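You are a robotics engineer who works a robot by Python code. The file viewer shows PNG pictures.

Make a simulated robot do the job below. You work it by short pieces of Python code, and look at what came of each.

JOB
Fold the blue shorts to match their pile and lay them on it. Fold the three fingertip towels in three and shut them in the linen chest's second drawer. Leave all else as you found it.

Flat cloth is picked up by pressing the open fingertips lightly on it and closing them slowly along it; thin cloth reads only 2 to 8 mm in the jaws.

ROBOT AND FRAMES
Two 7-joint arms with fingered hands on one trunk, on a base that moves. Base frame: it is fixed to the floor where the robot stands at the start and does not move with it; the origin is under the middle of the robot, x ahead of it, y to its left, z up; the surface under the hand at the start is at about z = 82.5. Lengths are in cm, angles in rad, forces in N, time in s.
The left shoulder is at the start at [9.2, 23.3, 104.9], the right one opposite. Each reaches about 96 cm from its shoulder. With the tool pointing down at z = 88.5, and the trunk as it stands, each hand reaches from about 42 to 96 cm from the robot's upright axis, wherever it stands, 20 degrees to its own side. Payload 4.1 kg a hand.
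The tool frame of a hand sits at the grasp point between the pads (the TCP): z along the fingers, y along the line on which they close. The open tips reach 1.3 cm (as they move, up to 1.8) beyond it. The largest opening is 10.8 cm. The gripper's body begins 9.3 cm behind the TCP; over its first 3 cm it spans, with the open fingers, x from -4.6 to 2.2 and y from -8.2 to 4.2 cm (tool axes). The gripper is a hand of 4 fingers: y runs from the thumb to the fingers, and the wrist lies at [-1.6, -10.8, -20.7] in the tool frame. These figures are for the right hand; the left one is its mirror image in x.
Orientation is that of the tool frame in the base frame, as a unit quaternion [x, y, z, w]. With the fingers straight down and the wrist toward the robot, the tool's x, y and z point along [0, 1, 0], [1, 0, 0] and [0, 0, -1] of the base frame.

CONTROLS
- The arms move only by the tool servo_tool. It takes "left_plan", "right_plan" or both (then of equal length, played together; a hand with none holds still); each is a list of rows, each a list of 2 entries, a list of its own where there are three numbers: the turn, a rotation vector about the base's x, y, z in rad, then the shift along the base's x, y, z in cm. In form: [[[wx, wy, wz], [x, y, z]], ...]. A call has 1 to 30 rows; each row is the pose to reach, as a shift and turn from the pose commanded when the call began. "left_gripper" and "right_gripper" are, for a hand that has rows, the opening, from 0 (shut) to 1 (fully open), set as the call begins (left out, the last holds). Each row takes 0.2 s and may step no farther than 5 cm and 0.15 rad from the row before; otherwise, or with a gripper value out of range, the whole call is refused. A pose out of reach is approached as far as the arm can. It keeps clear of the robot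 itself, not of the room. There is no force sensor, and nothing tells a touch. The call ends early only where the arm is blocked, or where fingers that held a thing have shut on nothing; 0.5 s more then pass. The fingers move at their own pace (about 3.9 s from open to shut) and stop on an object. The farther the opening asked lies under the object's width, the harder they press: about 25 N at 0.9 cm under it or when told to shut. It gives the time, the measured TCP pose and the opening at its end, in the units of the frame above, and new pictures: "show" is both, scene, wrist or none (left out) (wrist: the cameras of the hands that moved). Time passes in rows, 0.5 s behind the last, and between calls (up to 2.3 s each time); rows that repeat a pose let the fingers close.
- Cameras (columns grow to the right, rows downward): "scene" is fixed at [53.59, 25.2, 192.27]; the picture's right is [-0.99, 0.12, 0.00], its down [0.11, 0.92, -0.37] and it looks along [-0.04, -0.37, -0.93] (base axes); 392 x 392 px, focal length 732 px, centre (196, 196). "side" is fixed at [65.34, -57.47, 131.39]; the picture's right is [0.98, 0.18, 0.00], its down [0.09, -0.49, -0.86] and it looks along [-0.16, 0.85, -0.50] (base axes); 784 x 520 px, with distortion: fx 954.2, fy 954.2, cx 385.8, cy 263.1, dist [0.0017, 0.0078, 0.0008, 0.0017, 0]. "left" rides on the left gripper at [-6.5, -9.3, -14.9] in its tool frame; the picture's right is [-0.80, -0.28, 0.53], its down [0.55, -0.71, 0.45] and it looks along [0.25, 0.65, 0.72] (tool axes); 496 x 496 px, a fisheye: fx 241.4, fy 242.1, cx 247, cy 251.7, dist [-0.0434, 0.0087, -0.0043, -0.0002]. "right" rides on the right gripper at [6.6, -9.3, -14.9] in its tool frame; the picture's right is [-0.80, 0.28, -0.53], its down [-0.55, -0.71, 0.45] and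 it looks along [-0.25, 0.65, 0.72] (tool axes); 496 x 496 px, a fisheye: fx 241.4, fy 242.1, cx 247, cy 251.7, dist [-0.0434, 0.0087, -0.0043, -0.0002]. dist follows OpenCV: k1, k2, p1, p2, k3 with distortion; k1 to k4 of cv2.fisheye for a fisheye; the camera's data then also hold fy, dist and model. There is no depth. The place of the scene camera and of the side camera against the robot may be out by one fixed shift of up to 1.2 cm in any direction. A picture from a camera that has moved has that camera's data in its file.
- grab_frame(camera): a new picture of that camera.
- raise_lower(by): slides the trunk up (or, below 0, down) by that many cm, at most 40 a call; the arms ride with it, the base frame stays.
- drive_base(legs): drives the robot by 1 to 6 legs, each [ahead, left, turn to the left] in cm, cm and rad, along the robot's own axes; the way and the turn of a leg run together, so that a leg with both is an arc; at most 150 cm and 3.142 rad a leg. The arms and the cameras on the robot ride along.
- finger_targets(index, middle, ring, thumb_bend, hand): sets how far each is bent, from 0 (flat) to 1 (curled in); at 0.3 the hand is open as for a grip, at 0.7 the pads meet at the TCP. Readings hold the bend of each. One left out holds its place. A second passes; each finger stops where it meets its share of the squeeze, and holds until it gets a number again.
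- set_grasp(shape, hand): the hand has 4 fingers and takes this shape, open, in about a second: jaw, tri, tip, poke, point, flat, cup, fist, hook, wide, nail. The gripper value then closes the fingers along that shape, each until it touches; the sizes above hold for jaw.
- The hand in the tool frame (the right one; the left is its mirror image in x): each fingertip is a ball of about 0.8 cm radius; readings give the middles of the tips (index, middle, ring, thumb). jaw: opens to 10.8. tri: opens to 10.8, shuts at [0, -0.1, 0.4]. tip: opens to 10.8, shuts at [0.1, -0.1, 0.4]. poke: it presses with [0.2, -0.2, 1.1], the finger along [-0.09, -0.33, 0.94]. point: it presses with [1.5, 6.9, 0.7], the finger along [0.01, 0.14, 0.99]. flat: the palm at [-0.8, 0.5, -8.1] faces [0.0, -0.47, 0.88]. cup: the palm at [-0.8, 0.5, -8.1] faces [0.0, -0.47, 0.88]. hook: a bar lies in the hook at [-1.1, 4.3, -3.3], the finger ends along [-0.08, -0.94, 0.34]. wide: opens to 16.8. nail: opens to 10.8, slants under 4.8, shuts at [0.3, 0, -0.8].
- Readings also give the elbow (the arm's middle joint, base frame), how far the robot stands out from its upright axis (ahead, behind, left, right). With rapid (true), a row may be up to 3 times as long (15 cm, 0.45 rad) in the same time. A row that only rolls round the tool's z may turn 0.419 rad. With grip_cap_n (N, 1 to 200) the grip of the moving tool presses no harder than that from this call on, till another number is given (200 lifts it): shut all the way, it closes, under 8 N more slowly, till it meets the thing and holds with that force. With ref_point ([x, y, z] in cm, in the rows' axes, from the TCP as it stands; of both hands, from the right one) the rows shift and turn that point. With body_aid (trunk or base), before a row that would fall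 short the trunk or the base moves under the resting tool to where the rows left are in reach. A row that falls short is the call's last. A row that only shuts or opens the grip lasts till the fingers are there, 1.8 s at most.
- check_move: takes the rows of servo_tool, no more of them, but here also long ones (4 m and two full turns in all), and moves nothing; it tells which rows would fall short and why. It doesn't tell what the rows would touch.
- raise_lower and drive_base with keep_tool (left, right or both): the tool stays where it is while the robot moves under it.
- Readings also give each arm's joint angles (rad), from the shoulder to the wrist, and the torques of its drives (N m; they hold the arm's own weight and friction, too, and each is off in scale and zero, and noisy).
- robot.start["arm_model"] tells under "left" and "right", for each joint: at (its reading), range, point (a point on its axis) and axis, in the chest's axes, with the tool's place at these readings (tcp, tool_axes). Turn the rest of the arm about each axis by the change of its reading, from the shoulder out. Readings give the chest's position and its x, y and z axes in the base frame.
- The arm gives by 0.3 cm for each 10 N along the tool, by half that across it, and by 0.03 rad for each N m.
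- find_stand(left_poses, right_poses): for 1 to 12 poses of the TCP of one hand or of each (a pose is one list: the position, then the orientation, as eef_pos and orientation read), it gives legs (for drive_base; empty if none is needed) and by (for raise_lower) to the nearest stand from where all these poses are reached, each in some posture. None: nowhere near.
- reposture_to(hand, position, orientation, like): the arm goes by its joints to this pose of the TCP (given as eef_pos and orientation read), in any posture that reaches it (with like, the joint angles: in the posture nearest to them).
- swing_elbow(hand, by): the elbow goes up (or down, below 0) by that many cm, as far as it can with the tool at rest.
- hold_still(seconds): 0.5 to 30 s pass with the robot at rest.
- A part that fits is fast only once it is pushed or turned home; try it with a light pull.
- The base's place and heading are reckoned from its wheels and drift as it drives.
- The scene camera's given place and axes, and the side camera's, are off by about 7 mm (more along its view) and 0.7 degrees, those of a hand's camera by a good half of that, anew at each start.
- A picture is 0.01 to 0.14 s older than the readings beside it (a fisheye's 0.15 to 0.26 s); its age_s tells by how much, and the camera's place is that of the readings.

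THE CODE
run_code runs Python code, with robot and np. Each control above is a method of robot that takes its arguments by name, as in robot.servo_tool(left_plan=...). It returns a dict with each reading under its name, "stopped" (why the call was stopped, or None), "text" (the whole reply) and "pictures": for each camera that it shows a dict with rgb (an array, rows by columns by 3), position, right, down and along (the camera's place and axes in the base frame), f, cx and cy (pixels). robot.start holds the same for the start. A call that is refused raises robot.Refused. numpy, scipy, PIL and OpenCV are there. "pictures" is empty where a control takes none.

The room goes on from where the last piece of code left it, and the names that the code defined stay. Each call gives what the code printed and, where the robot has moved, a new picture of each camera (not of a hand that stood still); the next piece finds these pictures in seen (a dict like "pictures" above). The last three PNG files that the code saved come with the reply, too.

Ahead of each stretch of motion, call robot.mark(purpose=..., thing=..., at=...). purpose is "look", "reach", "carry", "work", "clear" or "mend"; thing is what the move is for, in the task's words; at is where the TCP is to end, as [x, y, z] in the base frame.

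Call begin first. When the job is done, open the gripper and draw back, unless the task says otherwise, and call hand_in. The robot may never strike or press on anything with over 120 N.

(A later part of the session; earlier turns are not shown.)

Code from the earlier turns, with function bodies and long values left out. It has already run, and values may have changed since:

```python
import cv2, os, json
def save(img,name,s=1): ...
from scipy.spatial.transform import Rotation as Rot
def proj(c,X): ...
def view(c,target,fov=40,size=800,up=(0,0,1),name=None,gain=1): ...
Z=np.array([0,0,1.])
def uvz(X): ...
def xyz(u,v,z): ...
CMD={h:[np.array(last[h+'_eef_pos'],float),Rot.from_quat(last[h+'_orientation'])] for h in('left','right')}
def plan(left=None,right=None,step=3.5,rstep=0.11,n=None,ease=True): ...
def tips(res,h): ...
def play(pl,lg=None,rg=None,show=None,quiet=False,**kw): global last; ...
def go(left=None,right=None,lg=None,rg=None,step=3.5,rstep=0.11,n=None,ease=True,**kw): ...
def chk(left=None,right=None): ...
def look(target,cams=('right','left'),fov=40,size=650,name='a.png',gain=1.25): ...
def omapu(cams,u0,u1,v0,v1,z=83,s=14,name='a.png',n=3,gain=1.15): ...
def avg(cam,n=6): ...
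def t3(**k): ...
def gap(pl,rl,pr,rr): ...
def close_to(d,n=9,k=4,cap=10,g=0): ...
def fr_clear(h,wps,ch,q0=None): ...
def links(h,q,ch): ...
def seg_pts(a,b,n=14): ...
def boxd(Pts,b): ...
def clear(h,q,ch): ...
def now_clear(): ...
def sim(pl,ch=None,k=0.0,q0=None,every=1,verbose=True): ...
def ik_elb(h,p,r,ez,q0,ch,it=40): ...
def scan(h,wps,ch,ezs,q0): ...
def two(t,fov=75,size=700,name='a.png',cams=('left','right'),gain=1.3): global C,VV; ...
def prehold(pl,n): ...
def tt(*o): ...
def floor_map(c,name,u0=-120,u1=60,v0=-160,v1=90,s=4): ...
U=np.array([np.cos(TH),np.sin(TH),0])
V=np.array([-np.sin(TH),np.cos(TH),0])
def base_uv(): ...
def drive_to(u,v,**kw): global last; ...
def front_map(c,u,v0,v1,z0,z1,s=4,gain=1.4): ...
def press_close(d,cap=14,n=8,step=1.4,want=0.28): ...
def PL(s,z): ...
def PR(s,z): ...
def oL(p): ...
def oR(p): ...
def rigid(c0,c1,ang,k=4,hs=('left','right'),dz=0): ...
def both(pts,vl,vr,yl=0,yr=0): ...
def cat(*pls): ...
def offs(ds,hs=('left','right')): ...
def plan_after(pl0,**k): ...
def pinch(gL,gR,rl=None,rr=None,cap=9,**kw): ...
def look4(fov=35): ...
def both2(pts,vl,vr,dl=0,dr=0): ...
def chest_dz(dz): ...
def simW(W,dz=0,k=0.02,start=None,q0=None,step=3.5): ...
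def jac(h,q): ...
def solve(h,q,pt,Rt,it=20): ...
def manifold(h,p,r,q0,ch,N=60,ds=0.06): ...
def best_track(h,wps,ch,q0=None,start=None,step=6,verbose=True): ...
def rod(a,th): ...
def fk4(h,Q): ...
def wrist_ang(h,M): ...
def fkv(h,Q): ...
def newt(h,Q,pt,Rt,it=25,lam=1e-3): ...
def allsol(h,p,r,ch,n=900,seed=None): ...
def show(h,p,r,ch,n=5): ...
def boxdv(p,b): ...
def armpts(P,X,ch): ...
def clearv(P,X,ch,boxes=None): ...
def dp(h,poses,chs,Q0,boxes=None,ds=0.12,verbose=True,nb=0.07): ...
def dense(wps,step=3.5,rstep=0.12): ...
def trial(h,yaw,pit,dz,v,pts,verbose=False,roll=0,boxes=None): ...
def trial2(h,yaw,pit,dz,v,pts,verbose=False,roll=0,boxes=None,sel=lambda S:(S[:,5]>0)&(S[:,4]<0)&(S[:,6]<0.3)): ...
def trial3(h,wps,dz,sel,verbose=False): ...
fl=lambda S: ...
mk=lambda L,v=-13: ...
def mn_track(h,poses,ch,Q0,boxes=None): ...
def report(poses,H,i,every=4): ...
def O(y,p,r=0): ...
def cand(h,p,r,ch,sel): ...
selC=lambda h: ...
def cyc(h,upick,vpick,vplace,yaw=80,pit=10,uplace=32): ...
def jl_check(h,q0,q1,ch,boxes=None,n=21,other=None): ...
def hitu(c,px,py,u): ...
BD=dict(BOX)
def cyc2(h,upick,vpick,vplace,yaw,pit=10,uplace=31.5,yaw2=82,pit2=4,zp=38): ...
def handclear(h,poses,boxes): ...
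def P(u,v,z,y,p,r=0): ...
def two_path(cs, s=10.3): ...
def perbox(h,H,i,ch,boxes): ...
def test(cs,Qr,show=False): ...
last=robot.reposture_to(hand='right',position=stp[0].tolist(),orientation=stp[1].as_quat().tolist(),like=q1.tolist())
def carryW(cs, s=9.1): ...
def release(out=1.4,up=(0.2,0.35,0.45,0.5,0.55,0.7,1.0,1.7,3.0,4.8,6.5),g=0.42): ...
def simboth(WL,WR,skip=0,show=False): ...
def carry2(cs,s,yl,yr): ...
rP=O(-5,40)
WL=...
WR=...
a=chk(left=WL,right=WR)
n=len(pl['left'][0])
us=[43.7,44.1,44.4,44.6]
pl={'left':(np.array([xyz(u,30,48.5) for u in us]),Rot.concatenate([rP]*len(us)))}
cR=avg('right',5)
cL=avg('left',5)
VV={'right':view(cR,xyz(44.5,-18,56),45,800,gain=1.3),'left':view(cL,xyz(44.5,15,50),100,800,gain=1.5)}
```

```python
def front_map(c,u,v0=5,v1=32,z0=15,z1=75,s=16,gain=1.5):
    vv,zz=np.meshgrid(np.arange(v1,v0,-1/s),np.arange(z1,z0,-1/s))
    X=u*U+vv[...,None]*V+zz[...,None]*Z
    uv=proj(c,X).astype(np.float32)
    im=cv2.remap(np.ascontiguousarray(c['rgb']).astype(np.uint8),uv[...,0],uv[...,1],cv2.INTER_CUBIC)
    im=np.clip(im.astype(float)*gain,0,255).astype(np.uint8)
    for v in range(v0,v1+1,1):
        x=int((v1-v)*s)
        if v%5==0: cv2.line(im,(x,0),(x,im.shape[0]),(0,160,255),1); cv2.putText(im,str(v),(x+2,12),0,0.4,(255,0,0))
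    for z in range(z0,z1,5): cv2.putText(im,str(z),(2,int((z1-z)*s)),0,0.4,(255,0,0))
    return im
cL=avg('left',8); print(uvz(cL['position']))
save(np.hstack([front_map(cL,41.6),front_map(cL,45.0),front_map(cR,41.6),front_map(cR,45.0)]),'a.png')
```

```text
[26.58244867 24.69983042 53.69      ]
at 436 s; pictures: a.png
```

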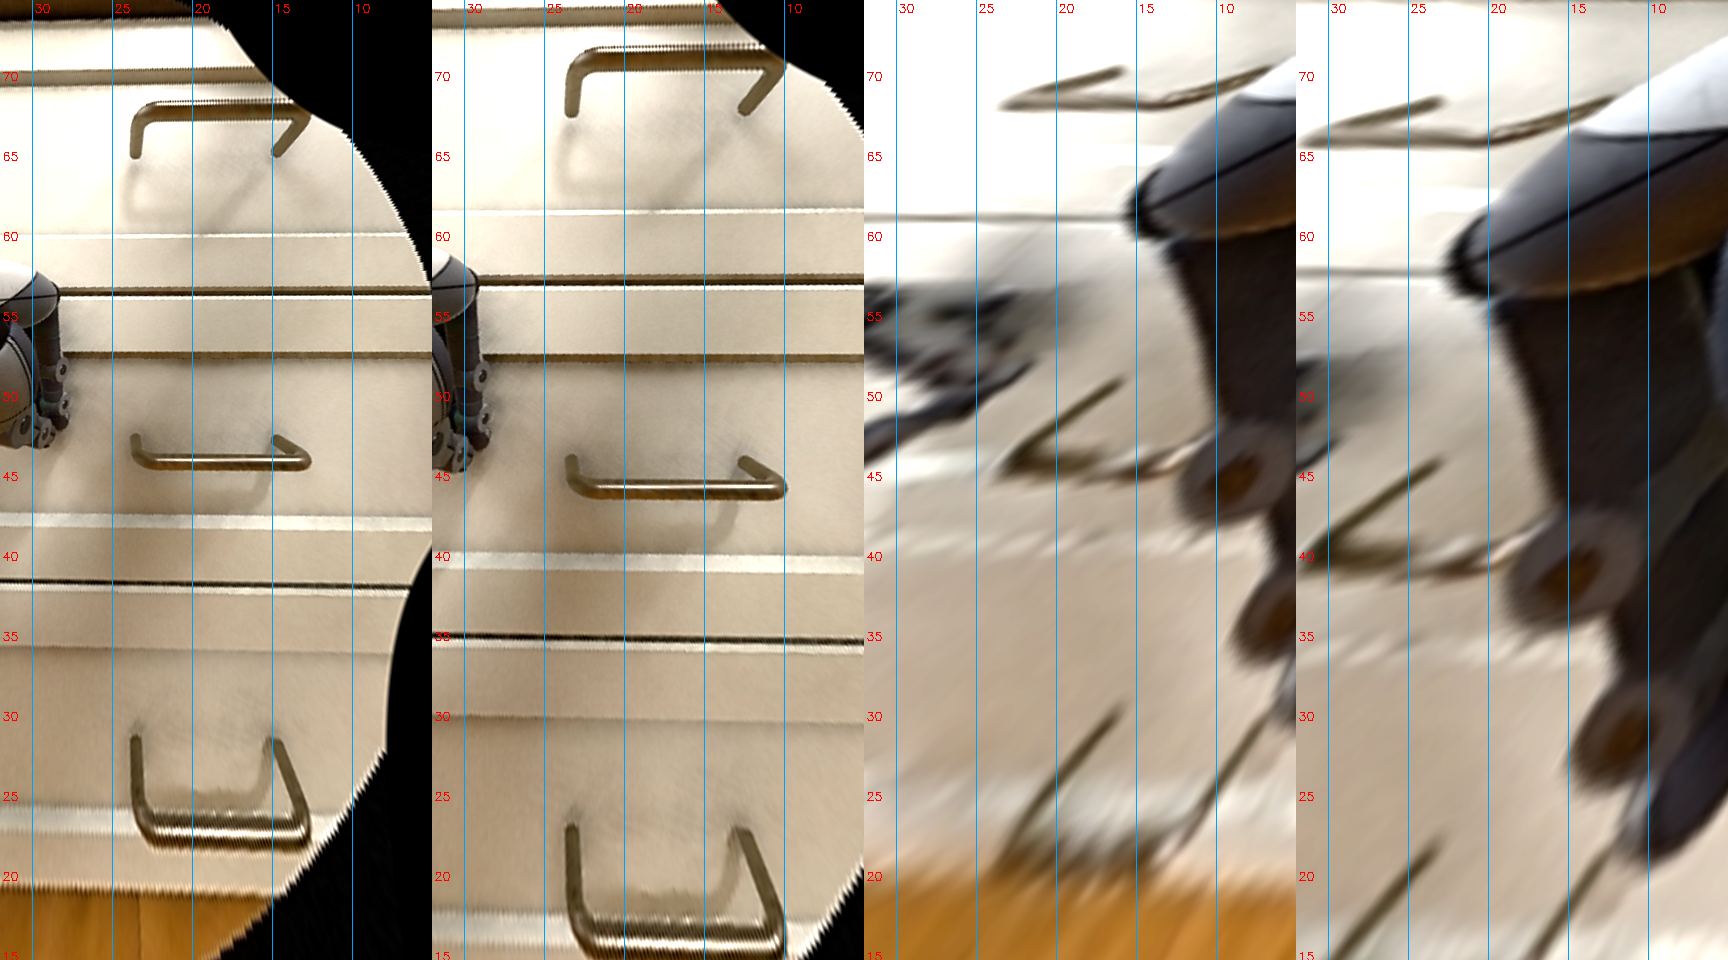

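```python
WL=[(xyz(40,30,49),rP),(xyz(29,30,53),O(-5,34))]
WR=[P(27.5,-19,68.3,84,2),P(26.5,-19.5,69,84,2)]
simboth(WL,WR)
robot.mark(purpose='clear',thing="linen chest's second drawer",at=WL[-1][0].round(1).tolist())
go(left=WL,right=WR,lg=0.6,rg=0.6,step=2.6)
cL=avg('left',6); cR=avg('right',6)
save(np.hstack([front_map(cL,45.0),front_map(cR,45.0)]),'a.png')
cD=avg('side',4); save(cD['rgb'][300:,520:],'b.png',3)
print(last['text'][:900])
```

```text
left m [0.65] {'dfront': (-5.5, 3), 'pile': (0.6, 0)} n 7 hand -5.1 [-0.5   0.42  0.02  1.25 -0.31  0.57  0.64] [-13.  19.  85.]
right m [0.29] {} n 3 hand 13.4 [ 1.24  0.61 -2.27  2.15 -0.32 -0.58  1.47] [ 39. -56. 108.]
left pos [35.67, 21.57, 52.94] err [-0.03 -0.03 -0.06] [-0.001 -0.002  0.003] w 6.51 bend [0.46, 0.46, 0.46, 0.47] elbow [-8.2, 20.9, 84.7]
   tips [[38.72, 19.47, 54.92], [39.33, 21.34, 54.79], [39.77, 22.96, 55.22], [32.7, 23.0, 50.5]] tq [-1.03, 10.27, 5.45, 2.99, -0.01, 0.67, 0.05] q [-0.494, 0.4, 0.037, 1.237, -0.342, 0.579, 0.656]
right pos [20.66, -25.58, 69.05] err [0.02 0.04 0.05] [-0.002  0.001 -0.001] w 6.47 bend [0.46, 0.46, 0.46, 0.46] elbow [23.8, -64.6, 107.6]
   tips [[21.28, -21.48, 68.83], [22.98, -22.19, 68.74], [24.61, -22.82, 69.0], [19.58, -29.54, 68.66]] tq [15.72, 6.3, 4.97, 7.39, -1.11, 0.21, 0.13] q [1.243, 0.607, -2.274, 2.162, -0.309, -0.595, 1.468]
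t: 438.5
left_eef_pos: [35.67, 21.57, 52.94]
left_orientation: [0.781, 0.551, 0.169, 0.24]
left_grip_width: 6.51
left_shape: jaw
left_bend: [0.46, 0.46, 0.46, 0.47]
left_fingertips: [[-0.96, 4.07, 0.37], [1.01, 3.96, 0.45], [2.68, 4.09, 0.02], [0.35, -4.08, 0.18]]
left_joint angles: [-0.494, 0.4, 0.037, 1.237, -0.342, 0.579, 0.656]
left_joint torques: [-1.03, 10.27, 5.45, 2.99, -0.01, 0.67, 0.05]
left_elbow: [-8.2, 20.9, 84.7]
right_eef_pos: [20.66, -25.58, 69.05]
right_orientation: [0.181, 0.983, 0.016, 0.003]
right_grip_width: 6.47
right_shape: jaw
right_bend: [0.46, 0.46, 0.46, 0.46]
right_fingertips: [[0.88, 4.04, 0.35], [-0.96, 3.98, 0.44], [-2.71, 3.98, 0.18], [-0.4, -4.1, 0.26]]
right_joint angles: [1.243, 0.607, -2.274, 2.162, -0.309, -0.595, 1.468]
right_joint torques: [15.72, 6.3, 4.97, 7.39, -1.11, 0.21, 0.13]
right_elbow: [23.8, -64.6, 107.6]
left joints allow a turn about th
at 438 s; pictures: scene, right, left, side, a.png, b.png
```

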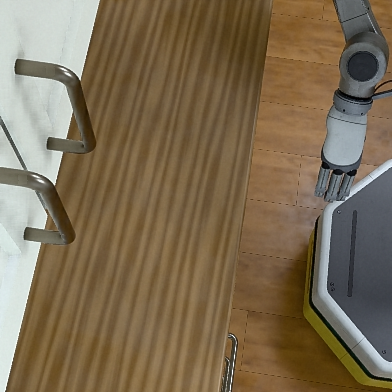

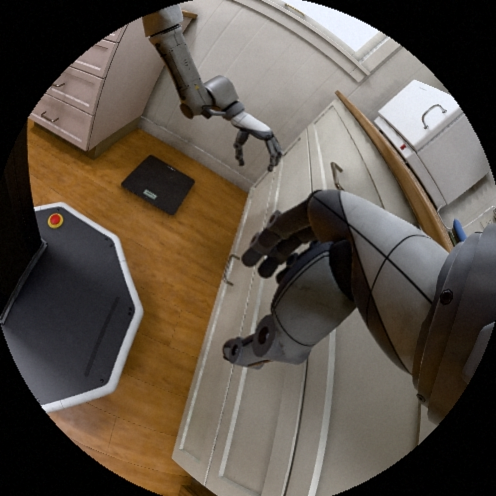

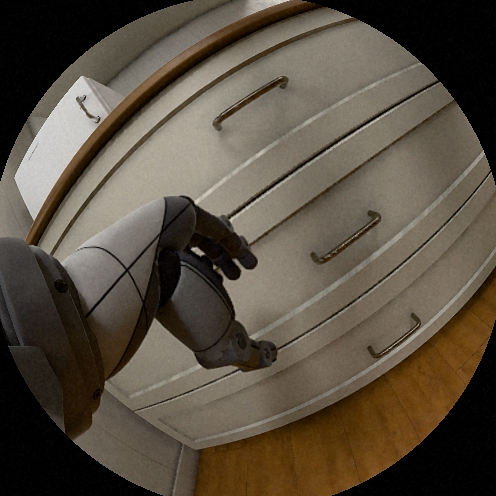

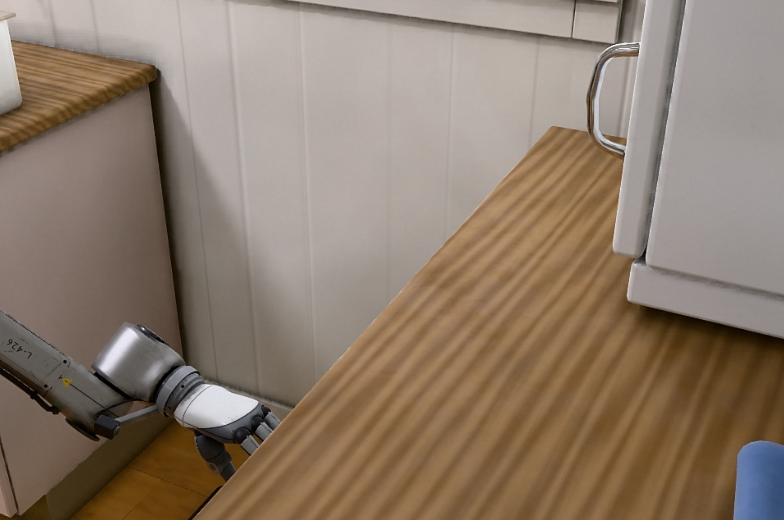

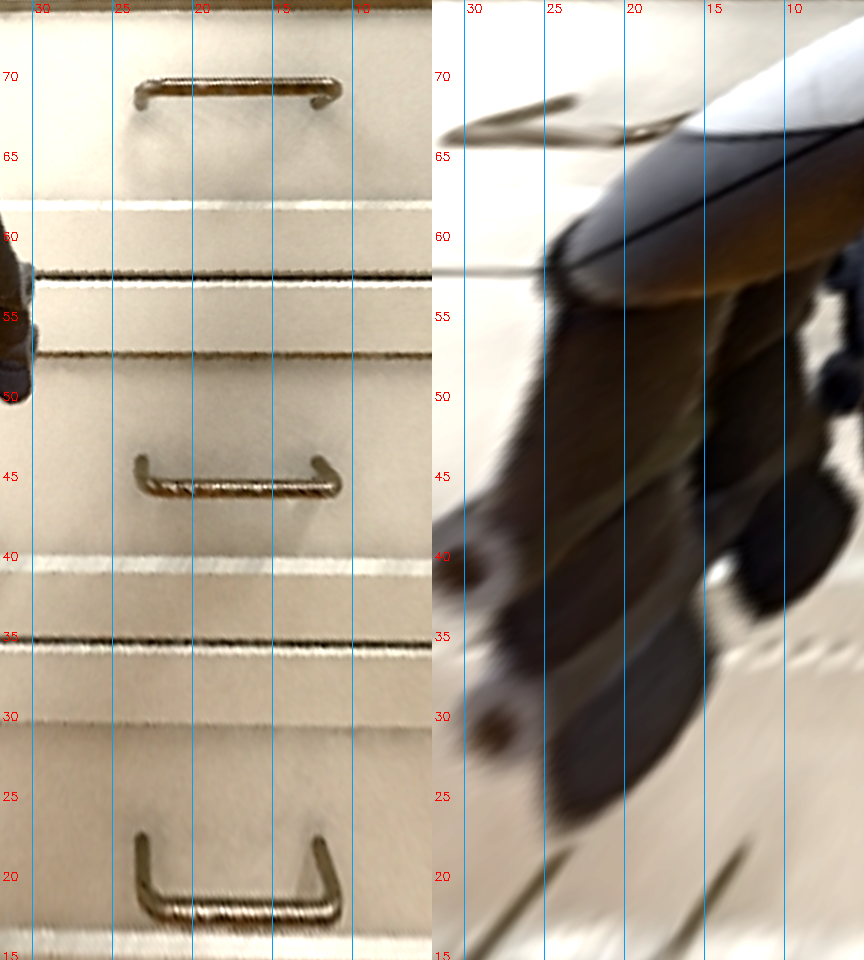

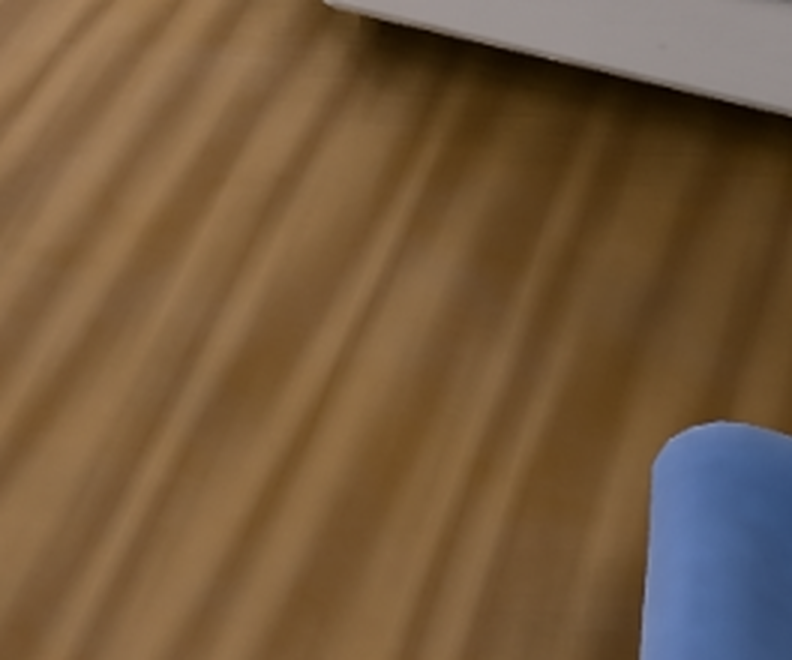

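Request:
hand_in()

```text
Handed in.
```

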